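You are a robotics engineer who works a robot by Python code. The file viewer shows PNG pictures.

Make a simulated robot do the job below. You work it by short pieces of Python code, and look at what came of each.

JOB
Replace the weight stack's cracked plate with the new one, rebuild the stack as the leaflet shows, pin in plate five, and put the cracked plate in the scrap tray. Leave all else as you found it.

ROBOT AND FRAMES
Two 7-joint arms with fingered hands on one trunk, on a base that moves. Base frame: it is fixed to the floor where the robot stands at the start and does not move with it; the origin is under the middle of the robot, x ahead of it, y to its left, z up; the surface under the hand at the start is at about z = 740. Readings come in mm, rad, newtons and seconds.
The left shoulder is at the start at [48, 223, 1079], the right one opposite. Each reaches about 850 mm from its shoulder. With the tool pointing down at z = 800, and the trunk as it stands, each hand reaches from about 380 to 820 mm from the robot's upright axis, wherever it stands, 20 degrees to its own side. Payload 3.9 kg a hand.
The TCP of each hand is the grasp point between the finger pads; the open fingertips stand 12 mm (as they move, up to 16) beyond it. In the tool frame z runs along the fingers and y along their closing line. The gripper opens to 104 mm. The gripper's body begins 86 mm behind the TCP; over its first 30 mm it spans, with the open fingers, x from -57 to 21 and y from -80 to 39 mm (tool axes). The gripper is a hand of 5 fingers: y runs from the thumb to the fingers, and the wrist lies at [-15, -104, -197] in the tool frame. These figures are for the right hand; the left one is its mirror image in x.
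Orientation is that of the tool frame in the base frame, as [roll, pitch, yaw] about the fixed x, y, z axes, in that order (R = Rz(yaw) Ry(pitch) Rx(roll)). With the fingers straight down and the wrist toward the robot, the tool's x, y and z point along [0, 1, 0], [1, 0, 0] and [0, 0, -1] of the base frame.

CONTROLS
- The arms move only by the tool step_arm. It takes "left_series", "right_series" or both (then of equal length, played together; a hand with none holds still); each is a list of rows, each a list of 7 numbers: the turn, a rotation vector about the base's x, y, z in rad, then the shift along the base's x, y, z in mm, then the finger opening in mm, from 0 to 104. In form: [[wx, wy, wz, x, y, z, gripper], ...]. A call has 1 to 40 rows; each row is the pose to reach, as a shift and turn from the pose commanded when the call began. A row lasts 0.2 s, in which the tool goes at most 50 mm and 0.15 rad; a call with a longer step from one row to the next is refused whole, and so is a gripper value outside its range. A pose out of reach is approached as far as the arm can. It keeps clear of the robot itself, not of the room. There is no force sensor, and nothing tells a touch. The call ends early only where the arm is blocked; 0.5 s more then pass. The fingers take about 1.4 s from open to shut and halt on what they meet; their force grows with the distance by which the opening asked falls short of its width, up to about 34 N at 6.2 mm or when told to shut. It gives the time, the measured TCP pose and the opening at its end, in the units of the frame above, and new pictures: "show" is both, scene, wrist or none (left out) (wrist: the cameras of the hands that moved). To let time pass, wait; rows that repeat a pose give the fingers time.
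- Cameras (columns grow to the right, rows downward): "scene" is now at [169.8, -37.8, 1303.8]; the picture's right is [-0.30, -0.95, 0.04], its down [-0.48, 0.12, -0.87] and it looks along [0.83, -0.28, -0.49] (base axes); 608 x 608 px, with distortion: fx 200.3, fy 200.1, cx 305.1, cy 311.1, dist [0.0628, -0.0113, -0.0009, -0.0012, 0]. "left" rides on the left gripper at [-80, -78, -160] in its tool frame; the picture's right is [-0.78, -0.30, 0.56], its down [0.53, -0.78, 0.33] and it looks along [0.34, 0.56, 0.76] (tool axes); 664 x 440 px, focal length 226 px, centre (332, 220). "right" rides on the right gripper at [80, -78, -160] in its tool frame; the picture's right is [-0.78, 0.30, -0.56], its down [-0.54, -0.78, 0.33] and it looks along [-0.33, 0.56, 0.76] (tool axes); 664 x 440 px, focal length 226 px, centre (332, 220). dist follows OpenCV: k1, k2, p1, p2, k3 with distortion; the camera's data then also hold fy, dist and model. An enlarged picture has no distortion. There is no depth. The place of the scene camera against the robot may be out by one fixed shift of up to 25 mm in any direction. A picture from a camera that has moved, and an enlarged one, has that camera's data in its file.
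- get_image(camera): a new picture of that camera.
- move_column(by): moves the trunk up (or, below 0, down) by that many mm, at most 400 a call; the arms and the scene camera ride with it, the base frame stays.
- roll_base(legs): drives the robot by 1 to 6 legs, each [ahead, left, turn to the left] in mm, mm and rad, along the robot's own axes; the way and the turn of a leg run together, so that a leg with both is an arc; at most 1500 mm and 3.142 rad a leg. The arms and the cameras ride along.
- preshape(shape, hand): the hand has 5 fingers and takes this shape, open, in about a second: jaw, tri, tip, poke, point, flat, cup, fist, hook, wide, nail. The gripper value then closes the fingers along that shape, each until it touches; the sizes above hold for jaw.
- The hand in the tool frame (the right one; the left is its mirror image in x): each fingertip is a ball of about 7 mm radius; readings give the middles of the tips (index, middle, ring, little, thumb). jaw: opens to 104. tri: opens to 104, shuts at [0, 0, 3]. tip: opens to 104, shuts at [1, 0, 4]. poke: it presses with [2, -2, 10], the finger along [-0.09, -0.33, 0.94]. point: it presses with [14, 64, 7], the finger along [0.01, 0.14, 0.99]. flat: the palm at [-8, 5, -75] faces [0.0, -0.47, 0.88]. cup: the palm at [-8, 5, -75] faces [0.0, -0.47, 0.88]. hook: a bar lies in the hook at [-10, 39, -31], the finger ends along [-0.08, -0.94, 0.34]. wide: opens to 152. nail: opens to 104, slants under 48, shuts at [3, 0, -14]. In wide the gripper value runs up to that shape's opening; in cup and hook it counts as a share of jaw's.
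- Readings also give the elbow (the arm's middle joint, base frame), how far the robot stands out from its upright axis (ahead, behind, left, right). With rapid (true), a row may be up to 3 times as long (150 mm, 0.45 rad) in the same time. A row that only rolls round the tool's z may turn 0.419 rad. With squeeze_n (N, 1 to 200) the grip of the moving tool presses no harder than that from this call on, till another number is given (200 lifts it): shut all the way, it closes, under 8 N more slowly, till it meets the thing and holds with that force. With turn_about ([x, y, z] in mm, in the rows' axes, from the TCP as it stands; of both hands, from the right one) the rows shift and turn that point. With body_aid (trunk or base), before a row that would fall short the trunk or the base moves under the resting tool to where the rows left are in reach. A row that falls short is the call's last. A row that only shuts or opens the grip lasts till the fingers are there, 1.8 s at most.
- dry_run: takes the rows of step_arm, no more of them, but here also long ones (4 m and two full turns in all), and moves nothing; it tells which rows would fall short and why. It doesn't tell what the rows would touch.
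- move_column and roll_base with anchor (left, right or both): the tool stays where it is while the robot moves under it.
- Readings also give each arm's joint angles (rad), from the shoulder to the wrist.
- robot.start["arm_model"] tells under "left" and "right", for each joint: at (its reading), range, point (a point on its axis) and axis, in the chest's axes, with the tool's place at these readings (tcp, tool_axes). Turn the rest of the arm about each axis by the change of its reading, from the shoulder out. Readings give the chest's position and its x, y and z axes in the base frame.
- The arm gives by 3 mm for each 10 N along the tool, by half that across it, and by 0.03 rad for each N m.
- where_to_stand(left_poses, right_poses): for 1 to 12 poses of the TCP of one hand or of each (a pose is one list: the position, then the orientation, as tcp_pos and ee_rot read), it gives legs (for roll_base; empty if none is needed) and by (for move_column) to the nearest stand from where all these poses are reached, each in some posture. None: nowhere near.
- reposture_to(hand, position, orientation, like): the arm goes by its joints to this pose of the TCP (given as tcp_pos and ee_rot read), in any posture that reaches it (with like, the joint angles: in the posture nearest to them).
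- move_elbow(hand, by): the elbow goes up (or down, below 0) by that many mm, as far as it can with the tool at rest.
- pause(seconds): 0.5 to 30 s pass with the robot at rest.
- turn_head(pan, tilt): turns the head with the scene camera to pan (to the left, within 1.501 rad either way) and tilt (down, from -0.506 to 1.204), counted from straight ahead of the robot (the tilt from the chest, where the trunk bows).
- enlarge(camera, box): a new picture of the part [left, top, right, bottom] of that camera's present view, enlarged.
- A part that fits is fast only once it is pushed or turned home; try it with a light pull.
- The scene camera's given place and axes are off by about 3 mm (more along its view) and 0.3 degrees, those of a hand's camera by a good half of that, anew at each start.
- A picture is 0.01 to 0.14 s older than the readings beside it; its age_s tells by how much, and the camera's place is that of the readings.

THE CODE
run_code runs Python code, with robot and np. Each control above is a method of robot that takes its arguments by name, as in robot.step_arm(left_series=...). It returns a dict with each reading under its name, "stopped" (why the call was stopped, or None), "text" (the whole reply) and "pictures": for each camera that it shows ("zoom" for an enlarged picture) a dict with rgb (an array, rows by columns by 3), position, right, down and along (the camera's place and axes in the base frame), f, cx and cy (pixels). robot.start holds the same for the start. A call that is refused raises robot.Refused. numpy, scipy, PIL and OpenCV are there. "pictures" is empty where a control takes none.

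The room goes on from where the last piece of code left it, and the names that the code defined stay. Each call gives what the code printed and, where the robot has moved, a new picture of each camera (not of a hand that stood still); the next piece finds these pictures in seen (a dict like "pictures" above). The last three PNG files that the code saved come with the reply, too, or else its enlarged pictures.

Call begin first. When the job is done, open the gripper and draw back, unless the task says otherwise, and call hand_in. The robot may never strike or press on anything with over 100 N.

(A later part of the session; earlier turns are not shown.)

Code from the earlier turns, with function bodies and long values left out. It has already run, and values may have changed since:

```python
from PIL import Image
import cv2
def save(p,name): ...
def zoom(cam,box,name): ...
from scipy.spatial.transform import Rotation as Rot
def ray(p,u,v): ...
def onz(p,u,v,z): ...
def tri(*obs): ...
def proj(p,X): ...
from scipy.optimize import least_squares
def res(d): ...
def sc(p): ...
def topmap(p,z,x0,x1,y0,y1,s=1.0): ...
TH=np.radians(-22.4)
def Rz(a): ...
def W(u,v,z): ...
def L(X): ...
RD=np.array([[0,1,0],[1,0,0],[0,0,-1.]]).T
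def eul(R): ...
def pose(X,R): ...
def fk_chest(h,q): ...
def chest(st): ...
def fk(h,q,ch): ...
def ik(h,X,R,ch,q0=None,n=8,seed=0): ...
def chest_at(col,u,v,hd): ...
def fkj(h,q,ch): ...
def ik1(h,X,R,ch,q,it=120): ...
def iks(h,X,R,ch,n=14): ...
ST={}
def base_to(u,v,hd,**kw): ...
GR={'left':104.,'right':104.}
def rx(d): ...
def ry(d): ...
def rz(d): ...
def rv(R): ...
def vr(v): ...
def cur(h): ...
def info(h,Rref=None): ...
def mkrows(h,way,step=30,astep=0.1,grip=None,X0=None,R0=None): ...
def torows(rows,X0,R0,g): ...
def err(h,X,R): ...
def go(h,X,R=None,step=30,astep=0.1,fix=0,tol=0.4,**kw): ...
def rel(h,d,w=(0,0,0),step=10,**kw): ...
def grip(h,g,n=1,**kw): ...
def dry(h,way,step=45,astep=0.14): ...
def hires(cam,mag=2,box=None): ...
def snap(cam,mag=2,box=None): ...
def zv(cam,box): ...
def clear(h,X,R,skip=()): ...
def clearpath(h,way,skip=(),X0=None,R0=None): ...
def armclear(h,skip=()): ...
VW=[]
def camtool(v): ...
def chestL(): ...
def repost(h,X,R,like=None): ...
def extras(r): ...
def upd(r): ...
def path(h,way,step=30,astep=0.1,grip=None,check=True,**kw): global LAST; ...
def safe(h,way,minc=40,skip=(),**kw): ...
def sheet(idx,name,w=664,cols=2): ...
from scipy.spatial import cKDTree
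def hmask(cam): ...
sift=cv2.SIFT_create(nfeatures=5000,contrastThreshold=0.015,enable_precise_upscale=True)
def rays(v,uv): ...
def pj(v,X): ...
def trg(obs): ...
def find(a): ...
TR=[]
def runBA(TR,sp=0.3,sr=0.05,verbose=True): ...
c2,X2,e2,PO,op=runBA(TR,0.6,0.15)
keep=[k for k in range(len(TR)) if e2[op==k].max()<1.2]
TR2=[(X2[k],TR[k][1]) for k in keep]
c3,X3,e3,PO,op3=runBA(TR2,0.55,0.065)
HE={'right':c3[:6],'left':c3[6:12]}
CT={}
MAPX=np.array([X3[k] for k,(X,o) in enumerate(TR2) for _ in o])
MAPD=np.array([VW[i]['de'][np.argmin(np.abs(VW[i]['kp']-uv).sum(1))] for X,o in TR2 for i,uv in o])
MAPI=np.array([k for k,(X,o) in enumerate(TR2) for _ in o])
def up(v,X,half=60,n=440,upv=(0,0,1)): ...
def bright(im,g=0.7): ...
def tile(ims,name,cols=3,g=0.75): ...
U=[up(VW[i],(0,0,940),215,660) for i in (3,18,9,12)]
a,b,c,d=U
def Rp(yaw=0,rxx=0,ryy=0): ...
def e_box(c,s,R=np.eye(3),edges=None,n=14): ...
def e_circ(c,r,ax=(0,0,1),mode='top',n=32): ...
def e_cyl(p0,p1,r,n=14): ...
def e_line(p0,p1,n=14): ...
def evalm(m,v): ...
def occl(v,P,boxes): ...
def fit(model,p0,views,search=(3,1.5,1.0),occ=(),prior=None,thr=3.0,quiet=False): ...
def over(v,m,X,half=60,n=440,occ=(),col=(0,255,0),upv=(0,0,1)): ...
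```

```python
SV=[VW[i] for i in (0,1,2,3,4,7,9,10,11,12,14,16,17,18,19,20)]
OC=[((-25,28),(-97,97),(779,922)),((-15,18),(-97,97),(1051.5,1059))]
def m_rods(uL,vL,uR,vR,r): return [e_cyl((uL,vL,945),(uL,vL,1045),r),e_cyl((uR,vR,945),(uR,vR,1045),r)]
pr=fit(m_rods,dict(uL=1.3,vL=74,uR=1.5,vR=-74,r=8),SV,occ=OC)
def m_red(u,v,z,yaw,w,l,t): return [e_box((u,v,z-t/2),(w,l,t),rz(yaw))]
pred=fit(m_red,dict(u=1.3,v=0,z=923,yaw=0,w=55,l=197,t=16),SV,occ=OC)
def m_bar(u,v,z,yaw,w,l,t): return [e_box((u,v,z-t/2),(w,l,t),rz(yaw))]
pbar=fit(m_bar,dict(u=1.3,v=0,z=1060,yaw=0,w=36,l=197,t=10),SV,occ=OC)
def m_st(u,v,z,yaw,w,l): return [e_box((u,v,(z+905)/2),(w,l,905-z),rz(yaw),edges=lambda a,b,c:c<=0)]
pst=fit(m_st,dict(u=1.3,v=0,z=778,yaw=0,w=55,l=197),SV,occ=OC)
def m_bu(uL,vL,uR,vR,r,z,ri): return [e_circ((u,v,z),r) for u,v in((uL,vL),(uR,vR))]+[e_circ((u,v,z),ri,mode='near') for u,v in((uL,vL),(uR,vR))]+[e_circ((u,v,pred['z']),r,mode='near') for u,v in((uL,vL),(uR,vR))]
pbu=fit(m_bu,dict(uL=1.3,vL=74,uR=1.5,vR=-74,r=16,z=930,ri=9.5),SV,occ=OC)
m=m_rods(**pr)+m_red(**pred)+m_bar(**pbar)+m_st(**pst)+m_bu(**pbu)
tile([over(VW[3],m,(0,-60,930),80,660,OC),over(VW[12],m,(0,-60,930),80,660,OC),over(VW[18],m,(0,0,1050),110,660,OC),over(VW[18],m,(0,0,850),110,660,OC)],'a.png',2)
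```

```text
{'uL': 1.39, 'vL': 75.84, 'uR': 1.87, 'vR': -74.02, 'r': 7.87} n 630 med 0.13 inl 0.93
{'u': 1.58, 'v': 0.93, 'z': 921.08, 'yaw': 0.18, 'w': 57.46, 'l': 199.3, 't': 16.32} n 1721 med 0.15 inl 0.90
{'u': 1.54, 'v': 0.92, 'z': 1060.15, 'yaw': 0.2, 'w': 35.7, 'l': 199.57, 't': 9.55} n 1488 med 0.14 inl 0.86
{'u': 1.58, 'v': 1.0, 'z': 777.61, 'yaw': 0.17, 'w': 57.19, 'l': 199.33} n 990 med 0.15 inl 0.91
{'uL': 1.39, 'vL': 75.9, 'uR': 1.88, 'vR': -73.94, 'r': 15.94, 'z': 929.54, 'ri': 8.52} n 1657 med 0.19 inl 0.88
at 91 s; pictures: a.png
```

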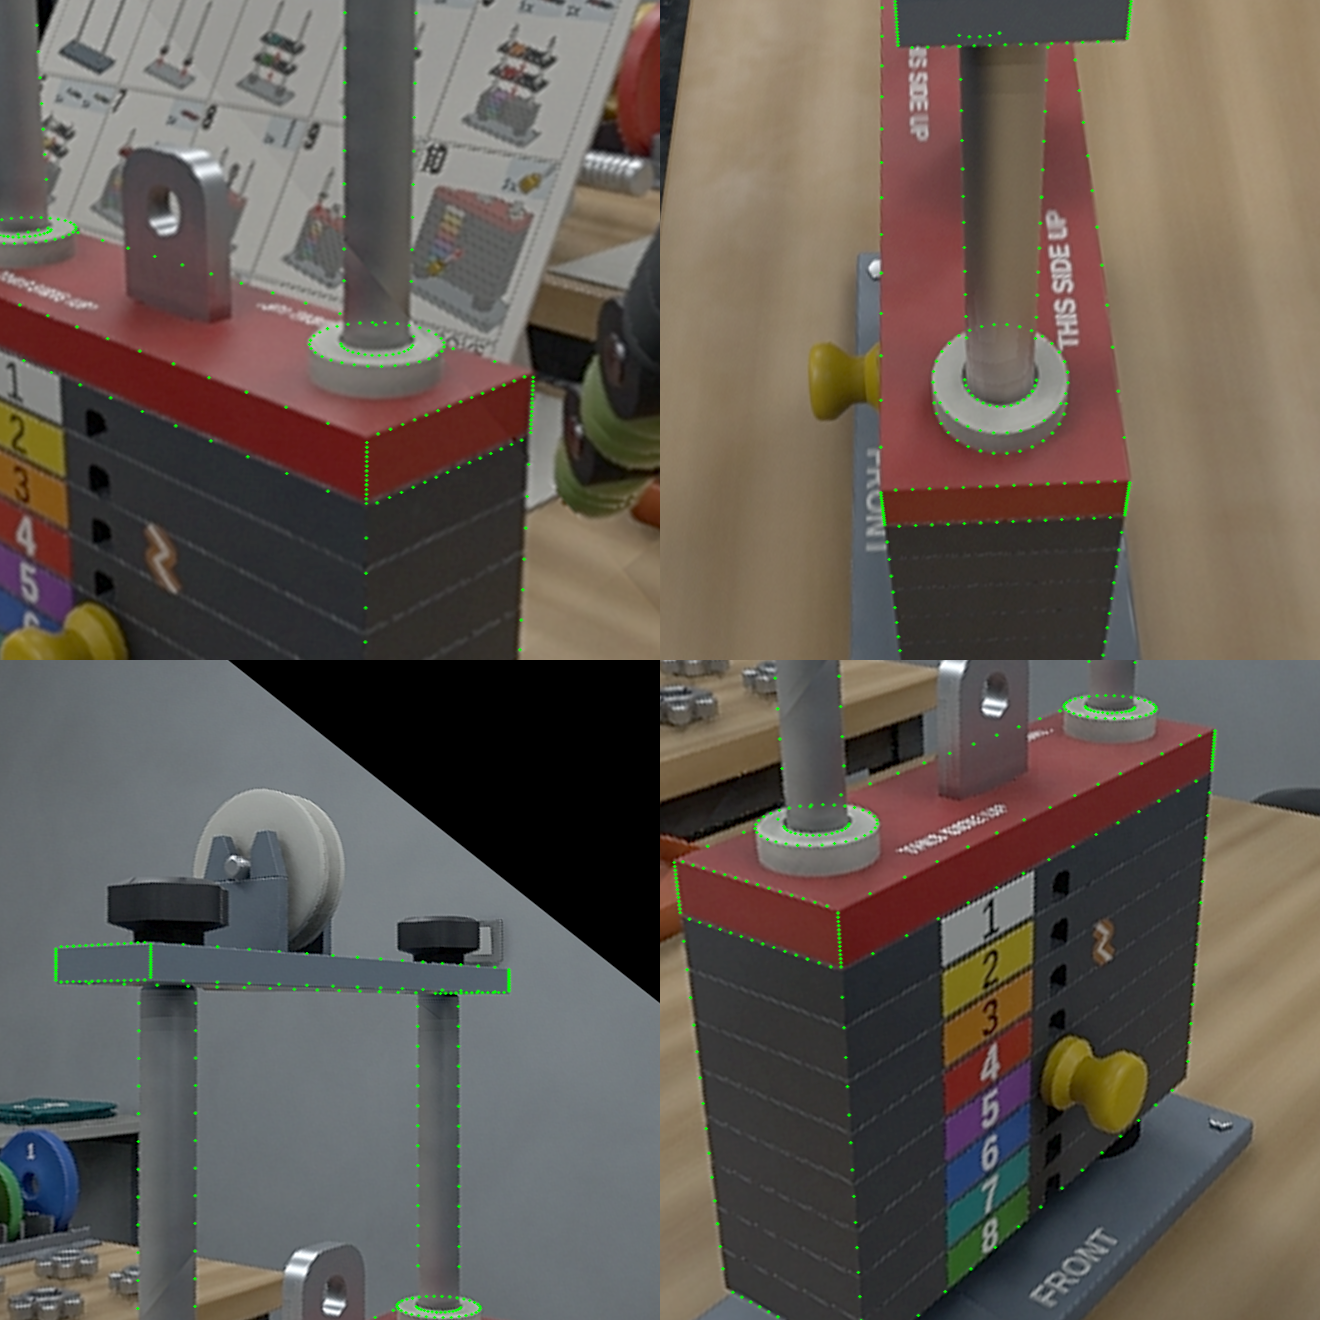

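```python
dO=np.array([1.61,0.93,0]);dR=rz(-0.185)
O=W(*dO); TH=TH+np.radians(0.185)
for v in VW:
    for k in('C','Cg'): v[k]=dR@(v[k]-dO)
    for k in('R','Rg'): v[k]=dR@v[k]
    v['tcp']=(dR@(v['tcp'][0]-dO),dR@v['tcp'][1])
MAPX=(MAPX-dO)@dR.T
OC=[((-27,27),(-98,98),(779,920)),((-16.5,16.5),(-98,98),(1051.5,1059))]
print(fit(m_rods,dict(uL=0,vL=75,uR=0,vR=-75,r=8),SV,occ=OC))
def ortho(v,c,e1,e2,half,n=440,grid=10):
    "picture resampled on the plane through c; e1 to the right, e2 up"
    s=np.linspace(-half,half,n);A,B=np.meshgrid(s,-s)
    P=np.array(c,float)+A[...,None]*np.array(e1)+B[...,None]*np.array(e2)
    uv=pj(v,P.reshape(-1,3)).reshape(n,n,2).astype(np.float32); im=cv2.remap(v['rgb'],uv[...,0],uv[...,1],cv2.INTER_CUBIC)
    if grid:
        for a in np.arange(-(half//grid)*grid,half+1e-6,grid):
            for b in np.arange(-(half//grid)*grid,half+1e-6,grid):
                x=(a+half)/(2*half)*(n-1);y=(half-b)/(2*half)*(n-1)
                cv2.drawMarker(im,(int(round(x)),int(round(y))),(255,0,255) if a==0 and b==0 else (0,255,255),cv2.MARKER_CROSS,9 if a==0 or b==0 else 3)
    return im
EU,EV,EZ=np.eye(3)
tile([up(VW[i],(25,0,1090),50) for i in (3,18,10,11,19,7,9,8,15)],'a.png')
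tile([up(VW[i],(200,-225,765),90) for i in (4,5,13,12,11,14)],'b.png')
```

```text
{'uL': 0.02, 'vL': 74.91, 'uR': 0.02, 'vR': -74.95, 'r': 7.87} n 630 med 0.13 inl 0.93
{'uL': 0.016846729377488313, 'vL': 74.91489875437048, 'uR': 0.020828753948581517, 'vR': -74.9471653489176, 'r': 7.86992301457868}
at 91 s; pictures: a.png, b.png
```

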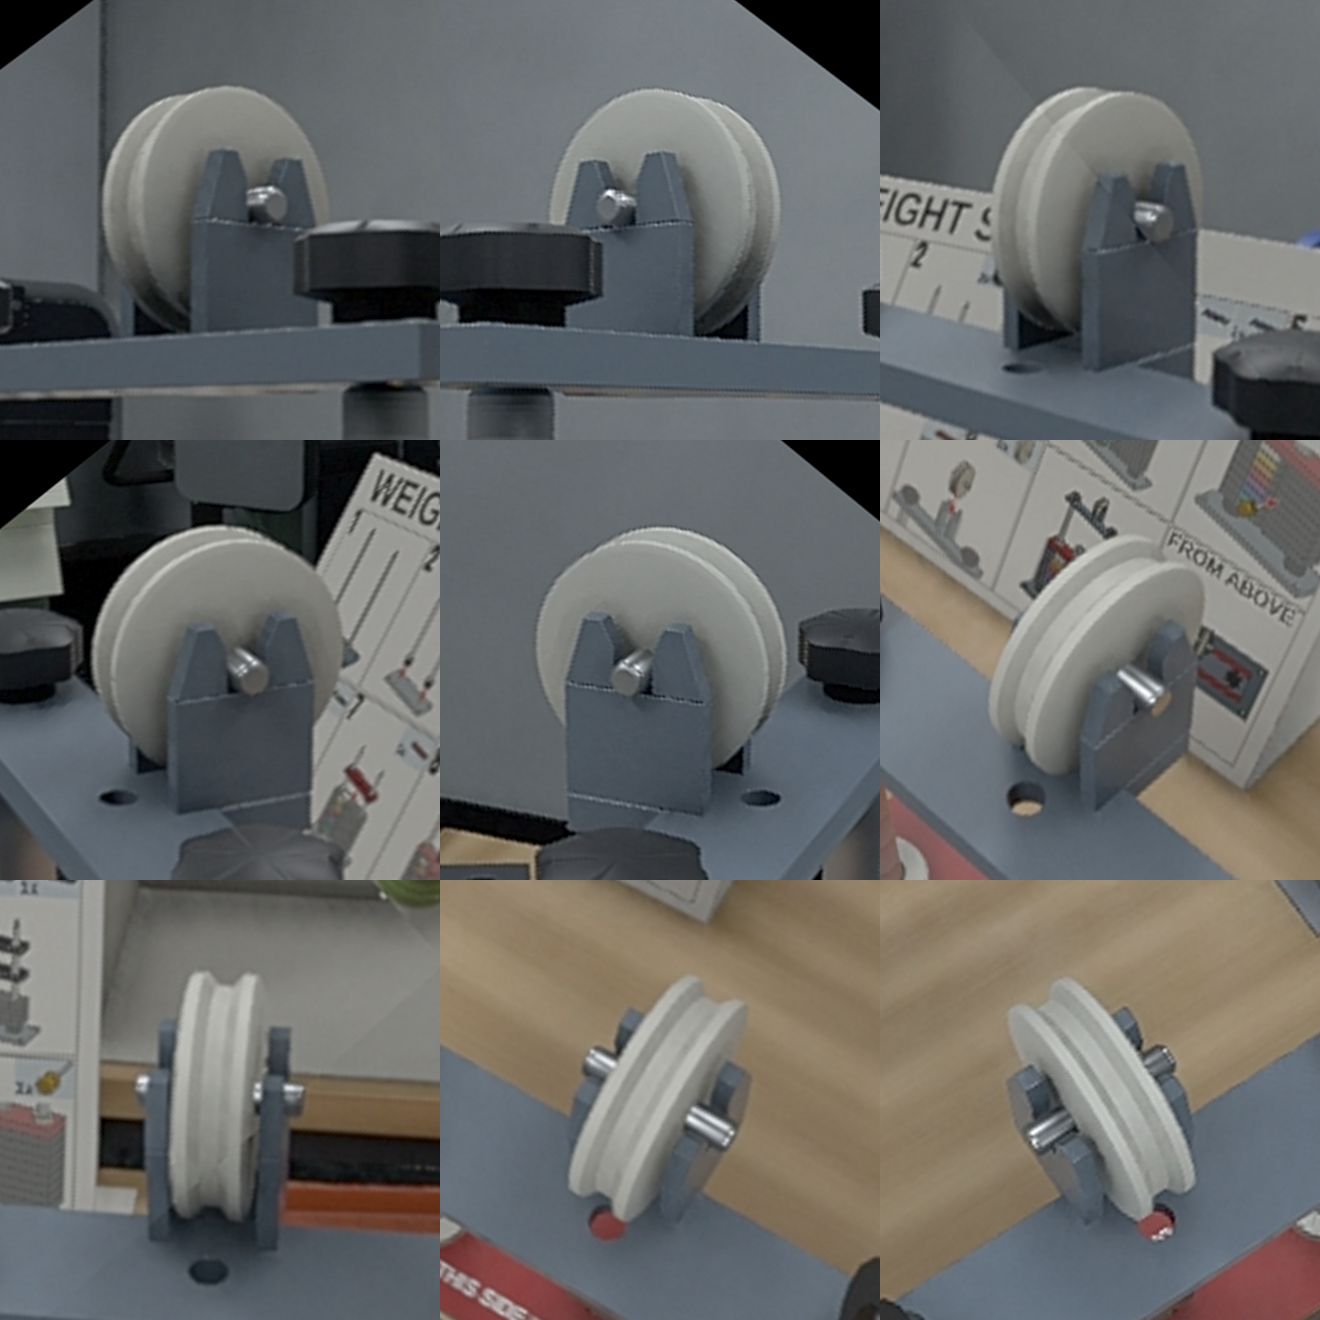

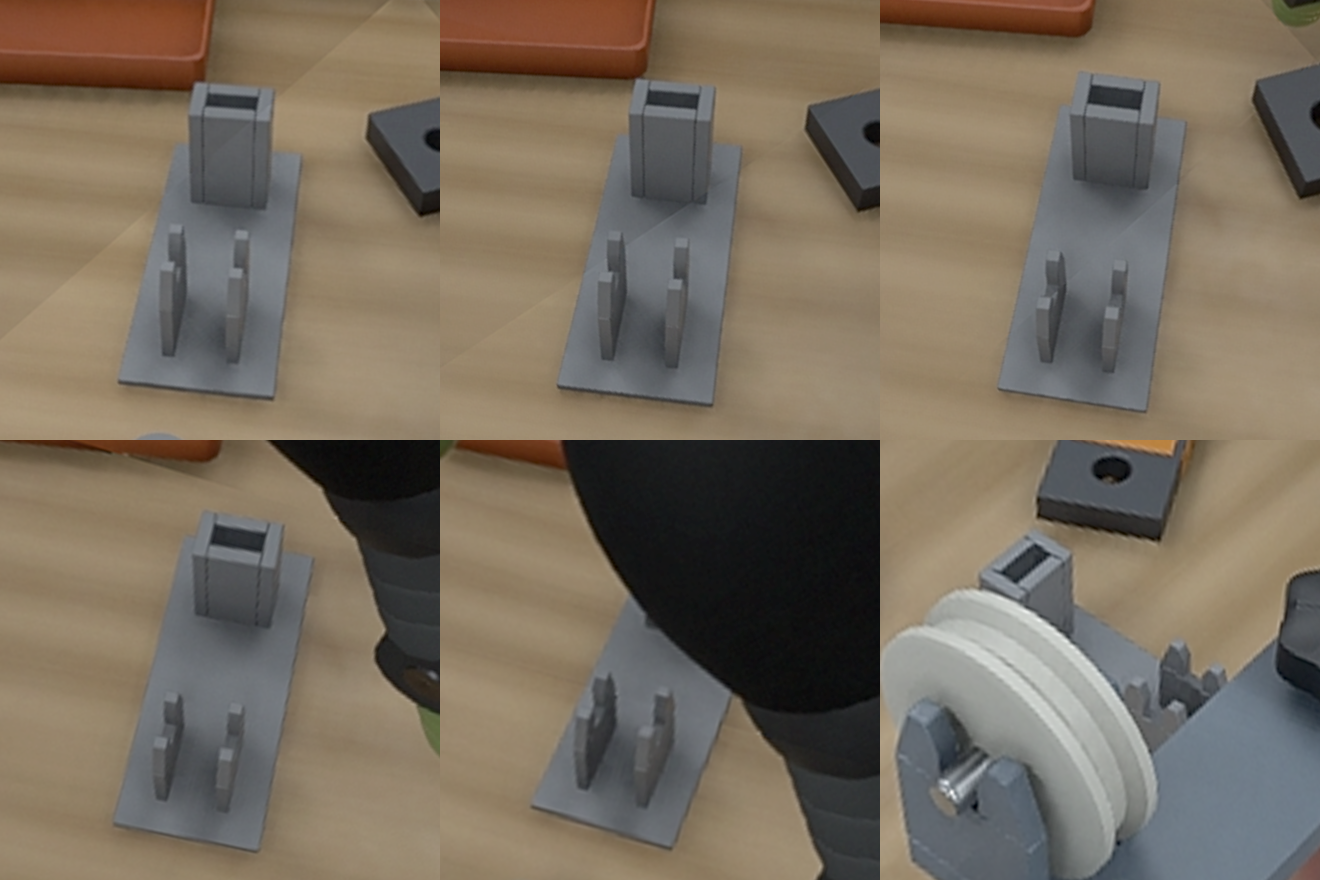

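```python
PV=[VW[i] for i in (0,3,7,8,9,10,11,14,15,16,17,18,19)]
def m_pul(u,v,z,r,w): return [e_circ((u,v+w/2,z),r,(0,1,0),'hole',40),e_circ((u,v-w/2,z),r,(0,-1,0),'hole',40)]
OCP=[((8,42),(10.5,15.5),(1050,1100)),((8,42),(-15.5,-10.5),(1050,1100))]
ppul=fit(m_pul,dict(u=25,v=0,z=1092,r=28,w=18),PV,occ=OCP)
def m_ax(u,v,z,r,w): return [e_circ((u,v+w/2,z),r,(0,1,0),'hole',16),e_circ((u,v-w/2,z),r,(0,-1,0),'hole',16)]
pax=fit(m_ax,dict(u=25,v=0,z=1091,r=3.5,w=38),PV,search=(2,1,0.7))
H=[up(VW[i],(200,-225,765),90) for i in (4,5,13,12,11,14)]
for n,o in dict(bFL=[(H[0],(119,380)),(H[1],(118,386)),(H[2],(119,387)),(H[3],(114,383))],bFR=[(H[0],(274,395)),(H[1],(273,402)),(H[2],(267,408)),(H[3],(258,410))],bBR=[(H[0],(302,154)),(H[1],(301,146)),(H[2],(306,121)),(H[3],(313,118))],
  sFL=[(H[0],(189,107)),(H[1],(189,106)),(H[2],(190,103)),(H[3],(192,114))],sBR=[(H[0],(274,89)),(H[1],(275,87)),(H[2],(279,81)),(H[3],(283,85))],
  eFL=[(H[0],(167,265)),(H[1],(165,276)),(H[2],(165,301)),(H[3],(160,302))],eFR=[(H[0],(236,272)),(H[1],(235,283)),(H[2],(232,310)),(H[3],(225,313))],
  eBL=[(H[0],(177,227)),(H[1],(176,234)),(H[2],(174,255)),(H[3],(173,256))],eBR=[(H[0],(242,233)),(H[1],(242,241)),(H[2],(240,264)),(H[3],(236,268))]).items(): print(n,*trg(o))
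tile([ortho(VW[11],(25,-15,1090),EU,EZ,40),ortho(VW[19],(25,15,1090),-EU,EZ,40),ortho(VW[3],(-4,0,945),-EV,EZ,40),
 ortho(VW[7],(0,75,1077),-EV,EU,30),ortho(VW[7],(0,-75,1077),-EV,EU,30),ortho(VW[18],(-4,0,945),-EV,EZ,40),
 ortho(VW[3],(0,-75,1070),(0.67,-0.74,0),EZ,30),ortho(VW[18],(0,75,1070),(-0.6,-0.8,0),EZ,30),ortho(VW[18],(-29,0,850),-EV,EZ,40)],'a.png')
```

```text
{'u': 24.83, 'v': -0.03, 'z': 1091.36, 'r': 27.84, 'w': 14.57} n 351 med 0.17 inl 0.85
{'u': 25.02, 'v': -0.0, 'z': 1091.38, 'r': 3.21, 'w': 37.74} n 207 med 0.27 inl 0.77
bFL [ 130.6 -195.6  742.8] [0.2 0.3 0.3 0.1]
bFR [ 130.9 -254.7  743.9] [0.1 0.1 0.5 0.6]
bBR [ 268.3 -254.4  745. ] [0.3 0.2 0.3 0.3]
sFL [ 227.9 -208.7  800.3] [0.4 0.1 2.1 1.6]
sBR [ 249.9 -241.4  795.5] [0.1 0.2 0.5 0.3]
eFL [ 150.5 -212.4  788.3] [0.1 0.2 0.6 0.4]
eFR [ 151.3 -237.2  787.5] [0.2 0.1 0.3 0.5]
eBL [ 169.  -213.1  789.7] [0.1 0.1 0.1 0.1]
eBR [ 168.9 -237.6  789.9] [0.1 0.1 0.2 0.2]
at 91 s; pictures: a.png
```

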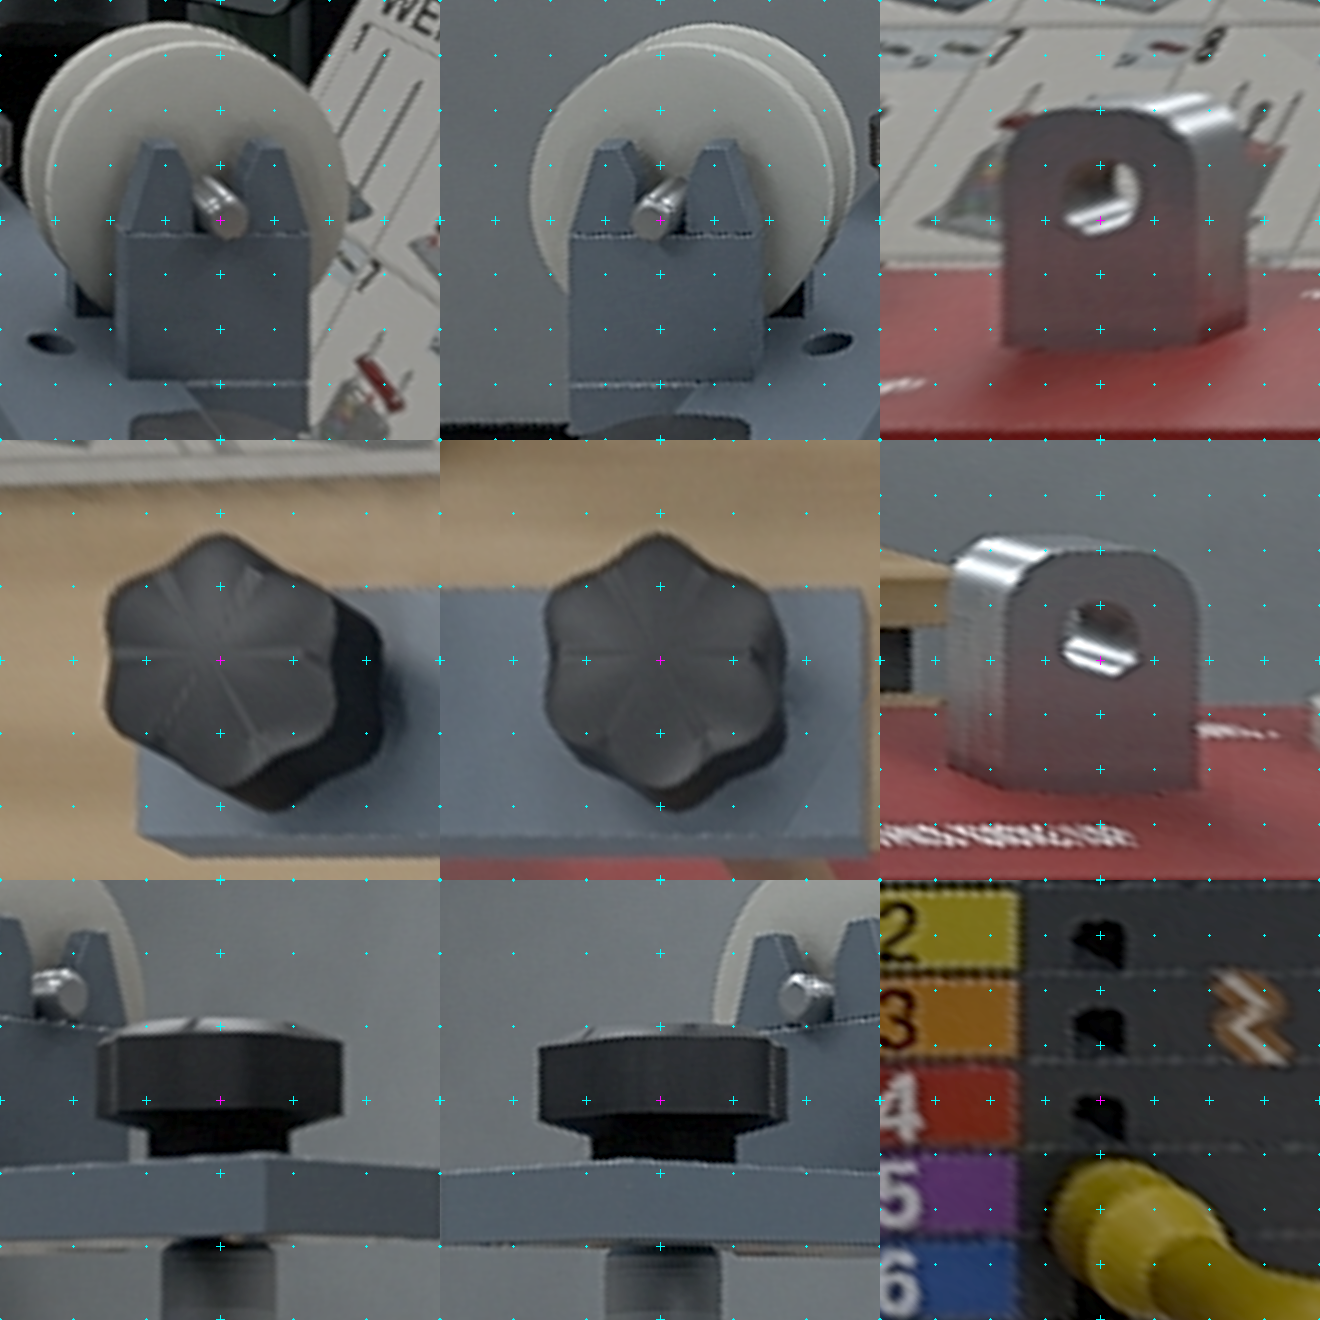

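```python
FT={}
ims=[]
for sh in('jaw','tri','tip','nail'):
    upd(robot.preshape(shape=sh,hand='right')); GR['right']=104
    for g in (104,80,58,46,32,15):
        w=grip('right',g); ft=np.array(ST['right_fingertips']); FT[sh,g]=ft
        print(sh,g,w,ft.tolist())
        if g==32: ims.append(zv('right',[220,130,480,390])['rgb'])
    grip('right',104)
tile(ims,'a.png',2)
```

```text
jaw 104 103.6 [[5.3, 58.3, 3.0], [-10.9, 59.3, 3.8], [-27.8, 58.7, 0.1], [-42.6, 57.2, -17.7], [0.4, -58.2, 2.5]]
jaw 80 75.9 [[6.5, 45.5, 4.0], [-10.7, 45.6, 3.9], [-26.8, 48.2, 0.3], [-41.6, 47.4, -14.1], [0.0, -45.7, 3.0]]
jaw 58 53.1 [[6.2, 33.5, 4.0], [-11.7, 36.5, 3.8], [-26.9, 36.6, -0.4], [-43.6, 37.9, -12.1], [0.4, -31.9, 2.9]]
jaw 46 45.5 [[6.0, 30.0, 4.2], [-10.6, 29.2, 3.8], [-27.3, 30.1, 0.5], [-43.1, 32.5, -11.8], [-0.1, -30.0, 2.6]]
jaw 32 31.6 [[5.6, 22.5, 4.1], [-10.9, 23.2, 4.0], [-27.1, 22.8, -0.1], [-43.3, 25.8, -12.2], [-0.3, -22.6, 3.5]]
jaw 15 15.8 [[5.2, 13.9, 3.6], [-11.3, 14.2, 3.5], [-26.9, 15.2, 0.5], [-42.8, 17.8, -11.9], [-0.5, -13.7, 2.5]]
tri 104 97.0 [[8.9, 58.0, 2.7], [-8.8, 58.9, 3.3], [-24.7, -8.1, -53.9], [-35.9, -7.8, -60.9], [-0.4, -60.2, 0.9]]
tri 80 80.7 [[8.5, 47.0, 4.0], [-9.6, 47.1, 3.5], [-24.9, -6.7, -55.7], [-36.4, -7.6, -61.9], [0.4, -47.8, 3.3]]
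tri 58 57.6 [[9.1, 36.0, 3.4], [-9.0, 36.7, 3.2], [-25.3, -7.0, -54.7], [-36.8, -8.7, -60.3], [-1.0, -36.5, 3.5]]
tri 46 45.2 [[9.5, 29.6, 4.0], [-8.3, 30.1, 4.7], [-25.3, -7.0, -54.7], [-36.0, -7.3, -62.2], [0.2, -30.8, 3.3]]
tri 32 29.9 [[9.2, 21.0, 4.1], [-8.6, 21.0, 3.1], [-25.7, -7.4, -55.7], [-36.0, -7.3, -62.2], [1.1, -19.3, 2.0]]
tri 15 13.1 [[8.2, 13.1, 4.4], [-9.5, 13.6, 4.4], [-25.4, -6.9, -55.2], [-36.4, -8.4, -61.7], [0.5, -13.8, 2.8]]
tip 104 96.6 [[0.4, 57.3, 3.3], [-8.7, -3.1, -47.1], [-25.4, -6.9, -55.2], [-36.4, -8.4, -61.7], [0.0, -59.0, 0.8]]
tip 80 78.4 [[0.2, 45.7, 4.4], [-8.4, -4.0, -47.5], [-25.3, -7.2, -56.3], [-35.7, -8.0, -62.3], [0.4, -45.5, 3.6]]
tip 58 57.4 [[-0.7, 35.6, 4.1], [-8.4, -4.0, -47.5], [-25.5, -7.3, -54.8], [-36.6, -9.4, -62.2], [0.3, -36.3, 3.6]]
tip 46 45.5 [[1.2, 30.1, 4.0], [-8.4, -4.0, -47.5], [-24.7, -7.0, -55.3], [-36.2, -7.7, -61.7], [0.4, -31.3, 3.0]]
tip 32 29.9 [[0.0, 22.6, 3.8], [-8.4, -4.0, -47.5], [-25.3, -6.7, -55.4], [-36.2, -7.7, -61.7], [0.1, -23.7, 3.2]]
tip 15 13.5 [[0.8, 13.9, 4.0], [-8.4, -4.0, -47.5], [-25.3, -6.7, -55.4], [-37.0, -8.1, -62.4], [-0.7, -15.3, 2.9]]
nail 104 95.0 [[0.0, 57.6, 3.6], [-8.4, -4.0, -47.5], [-25.3, -6.7, -55.4], [-37.0, -8.1, -62.4], [-0.6, -59.9, 0.7]]
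nail 80 76.3 [[0.3, 46.1, 4.1], [-8.4, -4.0, -47.5], [-25.3, -6.7, -55.4], [-36.0, -8.0, -61.1], [0.0, -46.5, 3.6]]
nail 58 58.4 [[0.2, 35.7, -5.7], [-8.4, -4.0, -47.5], [-26.1, -7.1, -54.9], [-36.7, -8.0, -62.6], [0.0, -36.9, -7.1]]
nail 46 45.0 [[0.6, 30.2, -14.7], [-9.0, -3.6, -48.0], [-25.3, -7.0, -55.2], [-36.3, -8.6, -61.4], [0.9, -30.8, -15.1]]
nail 32 31.7 [[1.7, 23.3, -13.8], [-8.6, -3.6, -47.4], [-24.5, -7.0, -55.3], [-36.0, -7.0, -62.3], [2.2, -22.9, -14.6]]
nail 15 15.4 [[2.3, 15.0, -14.2], [-8.6, -3.6, -47.4], [-25.1, -7.1, -54.9], [-36.0, -7.0, -62.3], [2.2, -15.1, -14.7]]
at 142 s; pictures: scene, right, a.png
```

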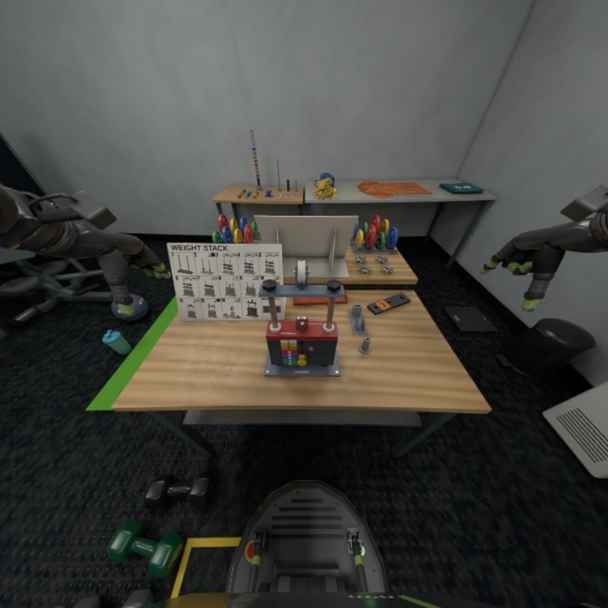

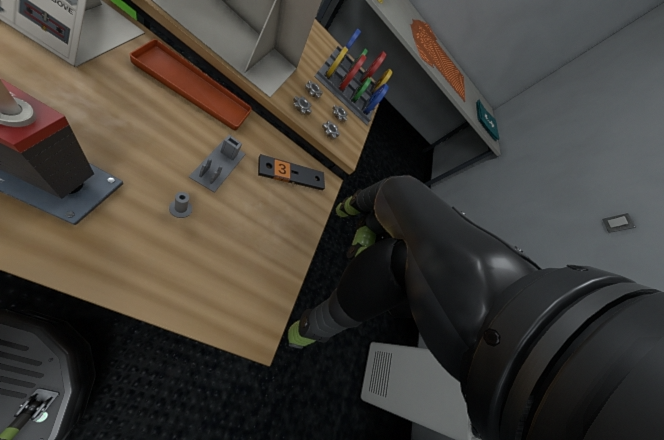

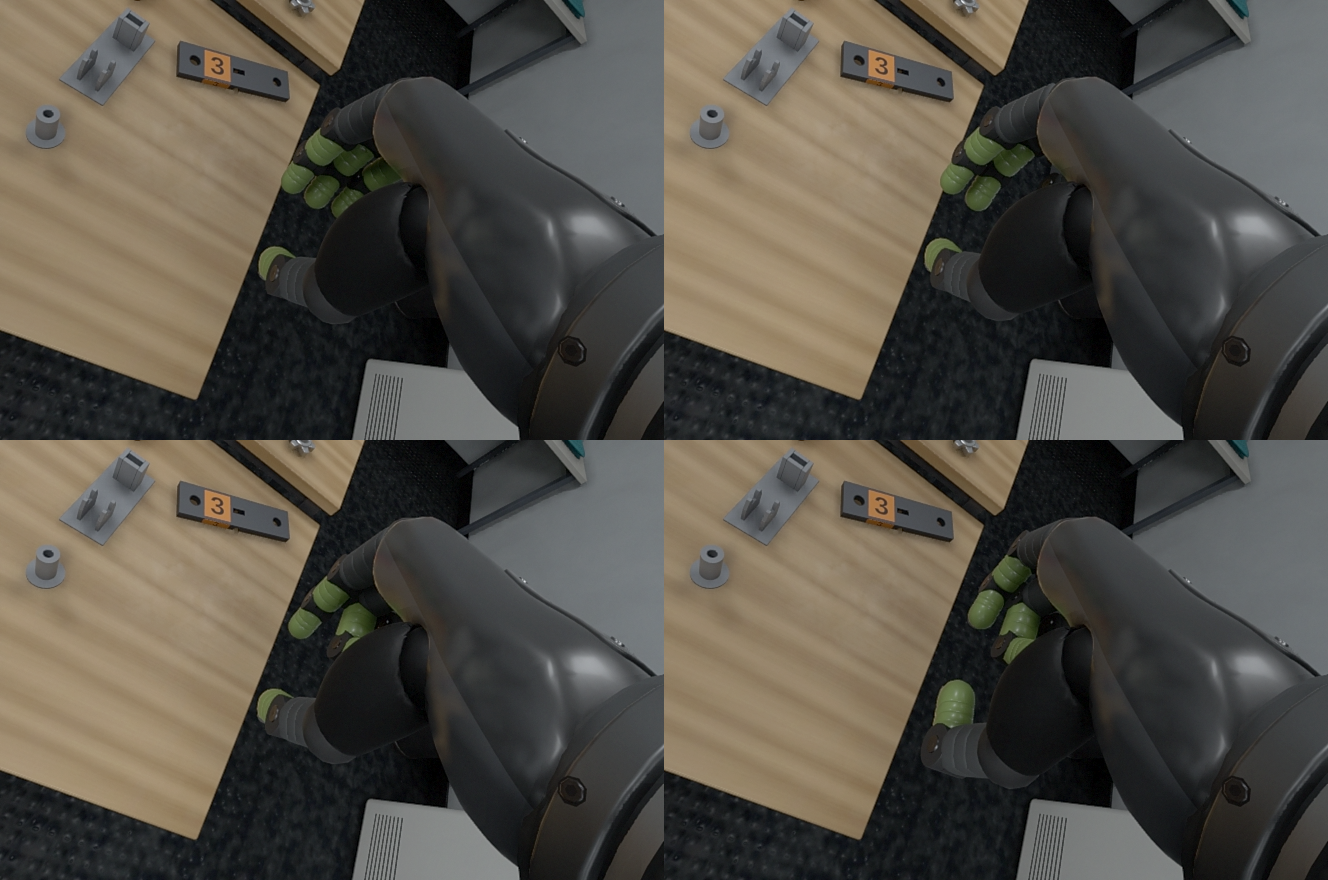

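```python
mv=((np.abs(MAPX[:,0])<70)&(np.abs(MAPX[:,1])<110)&(MAPX[:,2]>770))|((MAPX[:,0]>220)&(MAPX[:,0]<400)&(MAPX[:,1]<-270)&(MAPX[:,1]>-500)&(MAPX[:,2]>745))|((MAPX[:,0]<-150)&(np.abs(MAPX[:,1])<340))
MX,MD,MI=MAPX[~mv],MAPD[~mv],MAPI[~mv]; print(len(MX),len(set(MI)))
LOC={}
def corr(v):
    cam=v['cam']
    if cam in LOC and np.allclose(LOC[cam][0],v['C'],atol=1e-6): v['C'],v['R']=LOC[cam][1],LOC[cam][2]; return v
    if cam=='scene':
        v['C']=v['C']+v['R']@HE['scene'][:3]; v['R']=v['R']@vr(np.radians(HE['scene'][3:])); return v
    he=HE[cam]; v['C']=v['C']+v['R']@he[:3]; v['R']=v['R']@vr(np.radians(he[3:])); return v
def pnp(v,mask=None,sp=0.8,sr=0.1,gate=8):
    g=cv2.cvtColor(v['rgb'],cv2.COLOR_RGB2GRAY); kp,de=sift.detectAndCompute(g,mask); de=np.sqrt(de/de.sum(1,keepdims=True)).astype(np.float32); kp=np.array([k.pt for k in kp])
    dep=((MX-v['C'])@v['R'])[:,2]; uv=pj(v,MX); tree=cKDTree(kp); best={}
    for i in np.nonzero(dep>60)[0]:
        js=tree.query_ball_point(uv[i],gate)
        if not js: continue
        d=np.linalg.norm(de[js]-MD[i],axis=1); j=d.argmin()
        if d[j]<0.36 and d[j]<best.get(MI[i],(9,))[0]: best[MI[i]]=(d[j],i,js[j])
    if len(best)<6: return v['C'],v['R'],len(best),9,np.ones(3)
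    I=[b[1] for b in best.values()];J=[b[2] for b in best.values()]
    def mk(x): return dict(v,C=v['C']+x[:3],R=vr(np.radians(x[3:]))@v['R'])
    x=np.zeros(6)
    for sc_ in (3,1.5,0.7,0.5,0.5):
        e=np.linalg.norm(pj(mk(x),MX[I])-kp[J],axis=1); w=1/np.sqrt(1+(e/sc_)**2)/0.4
        s=least_squares(lambda x:np.r_[((pj(mk(x),MX[I])-kp[J])*w[:,None]).ravel(),x[:3]/sp,x[3:]/sr],x); x=s.x
    e=np.linalg.norm(pj(mk(x),MX[I])-kp[J],axis=1); w=mk(x)
    return w['C'],w['R'],int((e<1).sum()),float(np.median(e)),np.sqrt(np.diag(np.linalg.inv(s.jac.T@s.jac)))[:3]
def loc(cam,quiet=False):
    v=snap(cam,2); Cg=v['C'].copy(); LOC.pop(cam,None); corr(v); C0=v['C']
    C,R,n,e,sd=pnp(v,hmask(cam)); LOC[cam]=(Cg,C,R); v['C'],v['R']=C,R
    Rt=R@CT[cam][1].T; Xt=C-Rt@CT[cam][0]; v['tool']=(Xt,Rt)
    if not quiet: print('loc',cam,'n',n,'e %.2f'%e,'sd',sd.round(2),'tcp',Xt,'vs reading',Xt-cur(cam)[0])
    return v
def quick(cam):
    "camera data only"
    p=robot.get_image(camera=cam)['pictures'][cam]; B=Rz(-TH)
    v=dict(rgb=p['rgb'],cam=cam,f=p['f'],cx=p['cx']-0.5,cy=p['cy']-0.5,C=L(p['position']),R=Rot.from_matrix(B@np.stack([p['right'],p['down'],p['along']],1)).as_matrix())
    return corr(v)
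def look(cam,X,half=60):
    q=quick(cam); X=np.array(X,float); uv=pj(q,X)[0]; Wd,H=(608,608) if cam=='scene' else (664,440)
    D=X-q['C']; a=D/np.linalg.norm(D); e1=np.cross(a,q['R'][:,1]);e1/=np.linalg.norm(e1);e2=np.cross(a,e1)
    pts=pj(q,[X+half*(e1*np.cos(t)+e2*np.sin(t)) for t in np.arange(8)*np.pi/4]); hh=max(np.abs(pts-uv).max(0)[1],np.abs(pts-uv).max(0)[0]*H/Wd,H/12)
    hh=min(hh,H/2); hw=hh*Wd/H; cx=np.clip(uv[0],hw,Wd-hw);cy=np.clip(uv[1],hh,H-hh)
    v=zv(cam,[np.ceil(cx-hw-.01),np.ceil(cy-hh-.01),np.floor(cx+hw+.01),np.floor(cy+hh+.01)]); return corr(v)
def tool(h):
    "best cheap estimate: reading and camera place averaged, or the localisation if it is current"
    q=quick(h); Rt=q['R']@CT[h][1].T; Xt=q['C']-Rt@CT[h][0]
    if h in LOC and np.allclose(LOC[h][1],q['C']): return Xt,Rt
    X,R=cur(h); return (X+Xt)/2,vr(rv(Rt@R.T)/2)@R
HE['scene']=np.r_[np.zeros(6)]
safe('left',[((-90,260,1040),rz(-45)@ry(-20)@RD)]); upd(robot.pause(seconds=0.5))
v=loc('left'); v=loc('right')
# scene camera
q=corr(zv('scene',[152,150,456,454])); q0=dict(q)
C,R,n,e,sd=pnp(q,None,15,0.5,gate=16); print(C-q0['C'],np.degrees(rv(q0['R'].T@R)),n,e,sd)
HE['scene']=np.r_[q0['R'].T@(C-q0['C']),np.degrees(rv(q0['R'].T@R))]; print(HE['scene'],C)
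```

```text
2830 716
loc left n 36 e 0.15 sd [0.3 0.4 0.3] tcp [ -89.9  261.5 1039. ] vs reading [ 0.3 -0.8 -0.7]
loc right n 48 e 0.42 sd [0.2 0.3 0.2] tcp [ -44.4 -401.7 1102.4] vs reading [-0.6 -0.7  0.7]
[-6.8 11.3 -5.6] [-0.2  0.2 -0. ] 153 0.27647457536616393 [0.3 0.3 0.3]
[-11.3   8.7  -1.1  -0.2   0.2  -0. ] [-380.8   -9.6 1349.5]
at 145 s; pictures: scene, left, 273_zoom.png, 274_zoom.png, 275_zoom.png
```

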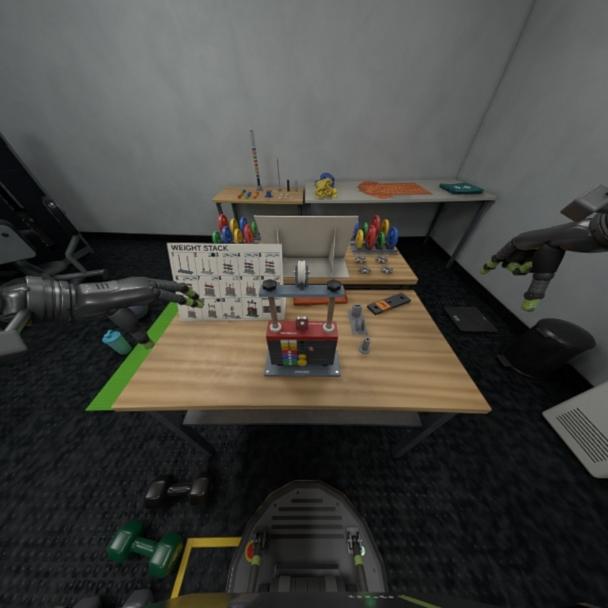

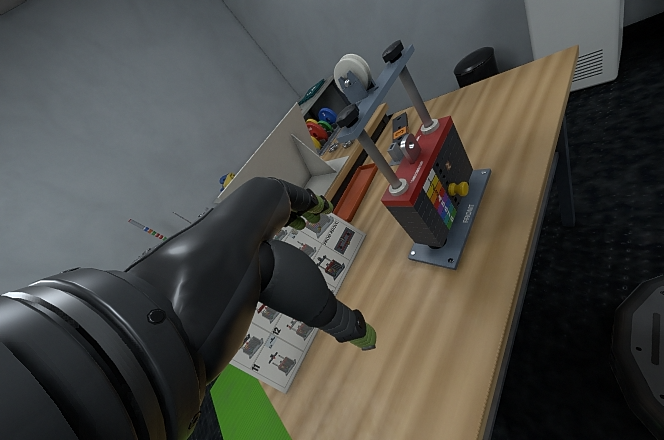

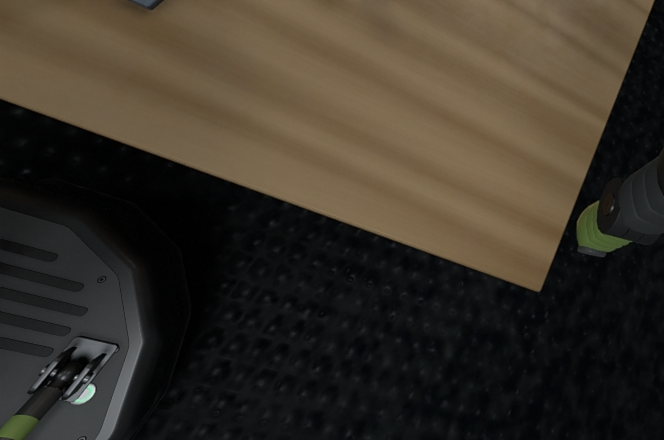

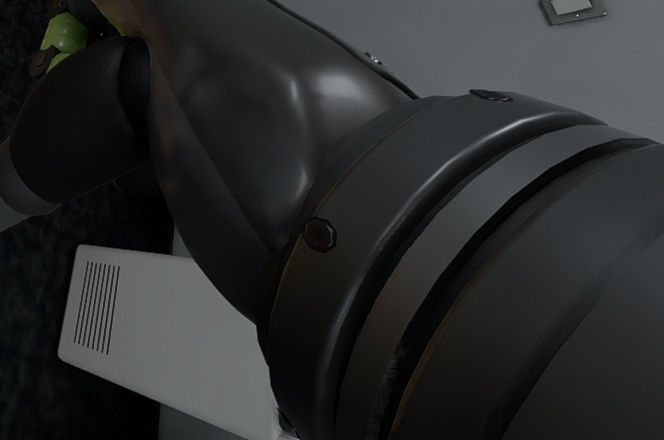

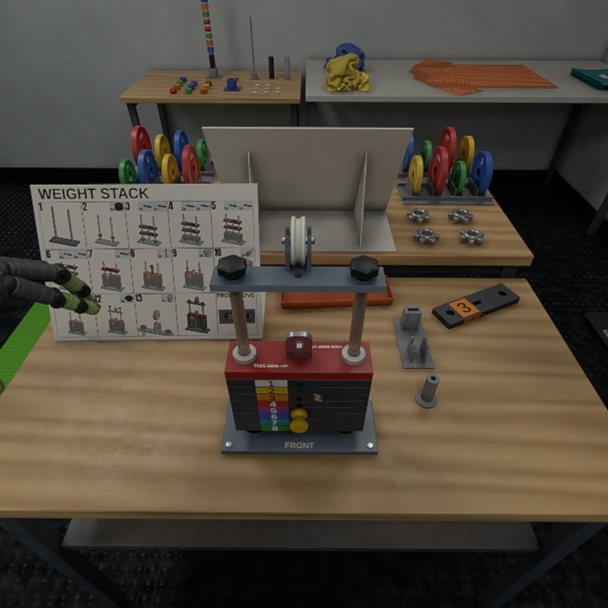

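```python
HV=[VW[i] for i in (0,2,4,5,6,11,12,13)]
def m_sb(u,v,z,w,l,yaw): return [e_box((u,v,z-1.5),(l,w,3),rz(yaw),edges=lambda a,b,c:c==1)]
psb=fit(m_sb,dict(u=200,v=-225,z=743.5,w=60,l=139,yaw=0),HV,search=(2,1))
def m_so(u,v,z,a,b,ai,bi): return [e_box((u,v,(z+744)/2),(a,b,z-744),edges=lambda a,b,c:c>=0),e_box((u,v,z),(ai,bi,0.01),edges=lambda a,b,c:c==1)]
pso=fit(m_so,dict(u=239,v=-225,z=796,a=22,b=33,ai=12,bi=22),HV,search=(2.5,1.2,0.8))
tile([over(VW[i],m_so(**pso),(240,-225,780),40,330) for i in (5,12,13)],'a.png')
upd(robot.preshape(shape='tip',hand='right')); grip('right',80)
safe('right',[((-10,-300,1180),RD),((25,0,1180),RD)],minc=30)
go('right',(25,0,1150),RD,fix=2); info('right'); print(armclear('right'))
v=loc('right')
```

```text
{'u': 200.23, 'v': -224.97, 'z': 743.89, 'w': 60.46, 'l': 139.33, 'yaw': -0.01} n 362 med 0.20 inl 0.81
{'u': 239.71, 'v': -224.73, 'z': 795.41, 'a': 21.68, 'b': 33.38, 'ai': 9.39, 'bi': 21.81} n 922 med 0.14 inl 0.85
right pos [  25.8   -0.  1149.7] rot [ 0.3  0.1 -0.2] grip 77.1 elbow [-156. -297. 1259.] q [1.93, 0.22, -1.36, 1.5, 1.23, -1.68, 1.24] t 155.0
(157, 'pulley')
loc right n 179 e 0.39 sd [0.1 0.1 0.1] tcp [  25.    -0.8 1150.2] vs reading [-0.8 -0.8  0.5]
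at 155 s; pictures: scene, right, a.png
```

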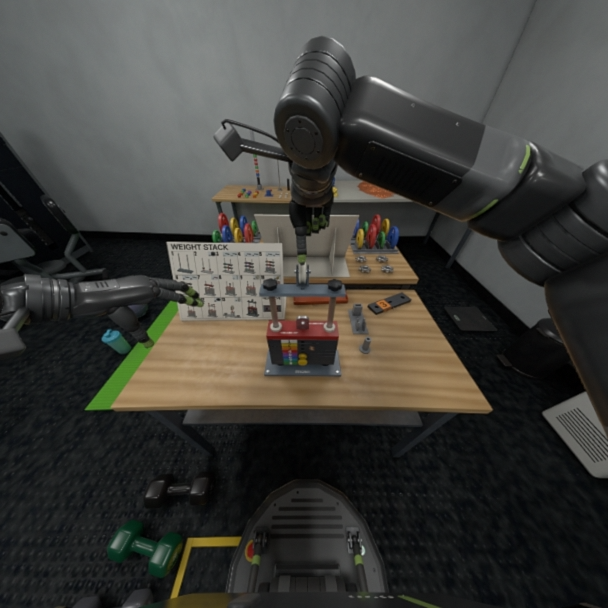

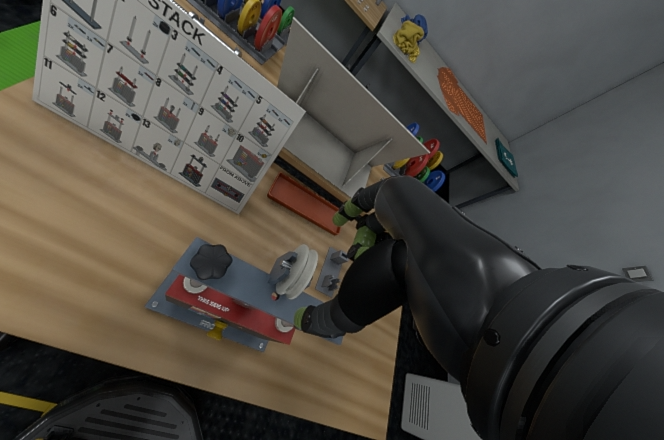

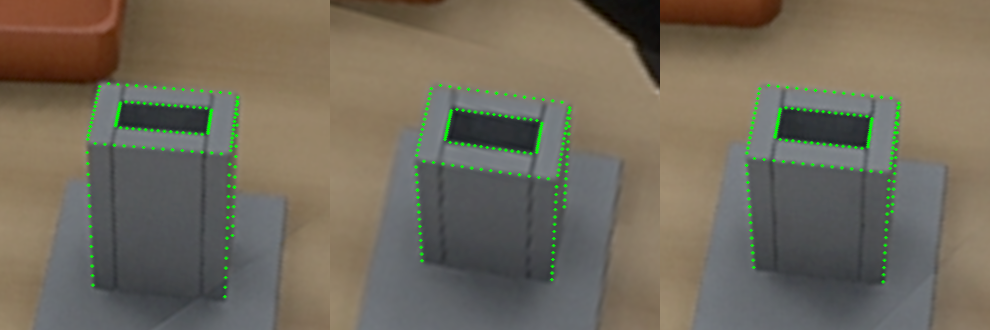

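```python
def path(h,way,step=30,astep=0.1,grip=None,check=True,start=None,**kw):
    global LAST
    if grip is not None: GR[h]=float(grip)
    X0,R0=start if start is not None else tool(h); rows=mkrows(h,way,step,astep,X0=X0,R0=R0)
    while rows:
        ch,rows=rows[:40],rows[40:]
        rr=torows(ch,X0,R0,GR[h])
        if check:
            d=robot.dry_run(**{h+'_series':rr})['text']
            if not d.startswith('every row'): print('DRY:',d.split('\n')[0]); return False
        r=upd(robot.step_arm(**{h+'_series':rr},**kw)); LAST=r
        ex=extras(r)
        if ex: print('NOTE',ex)
        if r['stopped'] or any('reach' in k for k in ex): print('STOPPED',r['stopped']); return False
        X0,R0=ch[-1]
    return True
def rel(h,d,w=(0,0,0),step=10,**kw):
    X,R=cur(h); return path(h,[(X+np.array(d,float),vr(np.radians(w))@R)],step=step,start=(X,R),**kw)
def rep(h,X=None,R=None,tag=''):
    x,r=tool(h); R=RD if R is None else R
    print(tag,h,'at',x,'' if X is None else 'err %s'%(x-np.array(X)),'rot',np.degrees(rv(r@R.T)).round(2).tolist(),'grip',ST[h+'_grip_width'])
    return x,r
def servo(h,X,R,n=3,tol=0.5,atol=0.3,useloc=True,step=10):
    for i in range(n+1):
        if useloc: loc(h,quiet=True)
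        x,r=tool(h); e=x-np.array(X); a=np.degrees(rv(r@R.T))
        if (np.abs(e).max()<tol and np.abs(a).max()<atol) or i==n: break
        if not path(h,[(X,R)],step=step): break
    rep(h,X,R,'servo%d'%i); return x,r
def tips(h):
    X,R=tool(h); return X+np.array(ST[h+'_fingertips'])@R.T
def mark(w,P,col=(255,0,255)):
    w=dict(w);w['rgb']=w['rgb'].copy()
    for u in pj(w,P): cv2.drawMarker(w['rgb'],(int(round(u[0])),int(round(u[1]))),col,cv2.MARKER_CROSS,9)
    return w
def see(X,half=60,cams=('right','left','scene'),name='a.png',pts=None,n=400):
    vs=[look(c,X,half) for c in cams]; ws=[up(v,X,half,n) for v in vs]
    if pts is not None: ws=[mark(w,pts) for w in ws]
    tile(ws,name,len(ws)); return vs
Xp=np.array([25,0,1095.1])
path('right',[(Xp,RD)],step=10); servo('right',Xp,RD)
print(tips('right'))
vs=see((25,0,1095),60,pts=tips('right')[[0,4]])
```

```text
servo1 right at [  24.6    0.1 1094.8] err [-0.4  0.1 -0.3] rot [0.12, 0.08, -0.18] grip 77.1
[[  72.1   -0.3 1090.7]
 [  21.1   -8.5 1142.2]
 [  17.8  -24.7 1151. ]
 [  16.1  -36.6 1156.7]
 [ -22.8    0.5 1091.9]]
at 158 s; pictures: scene, right, a.png
```

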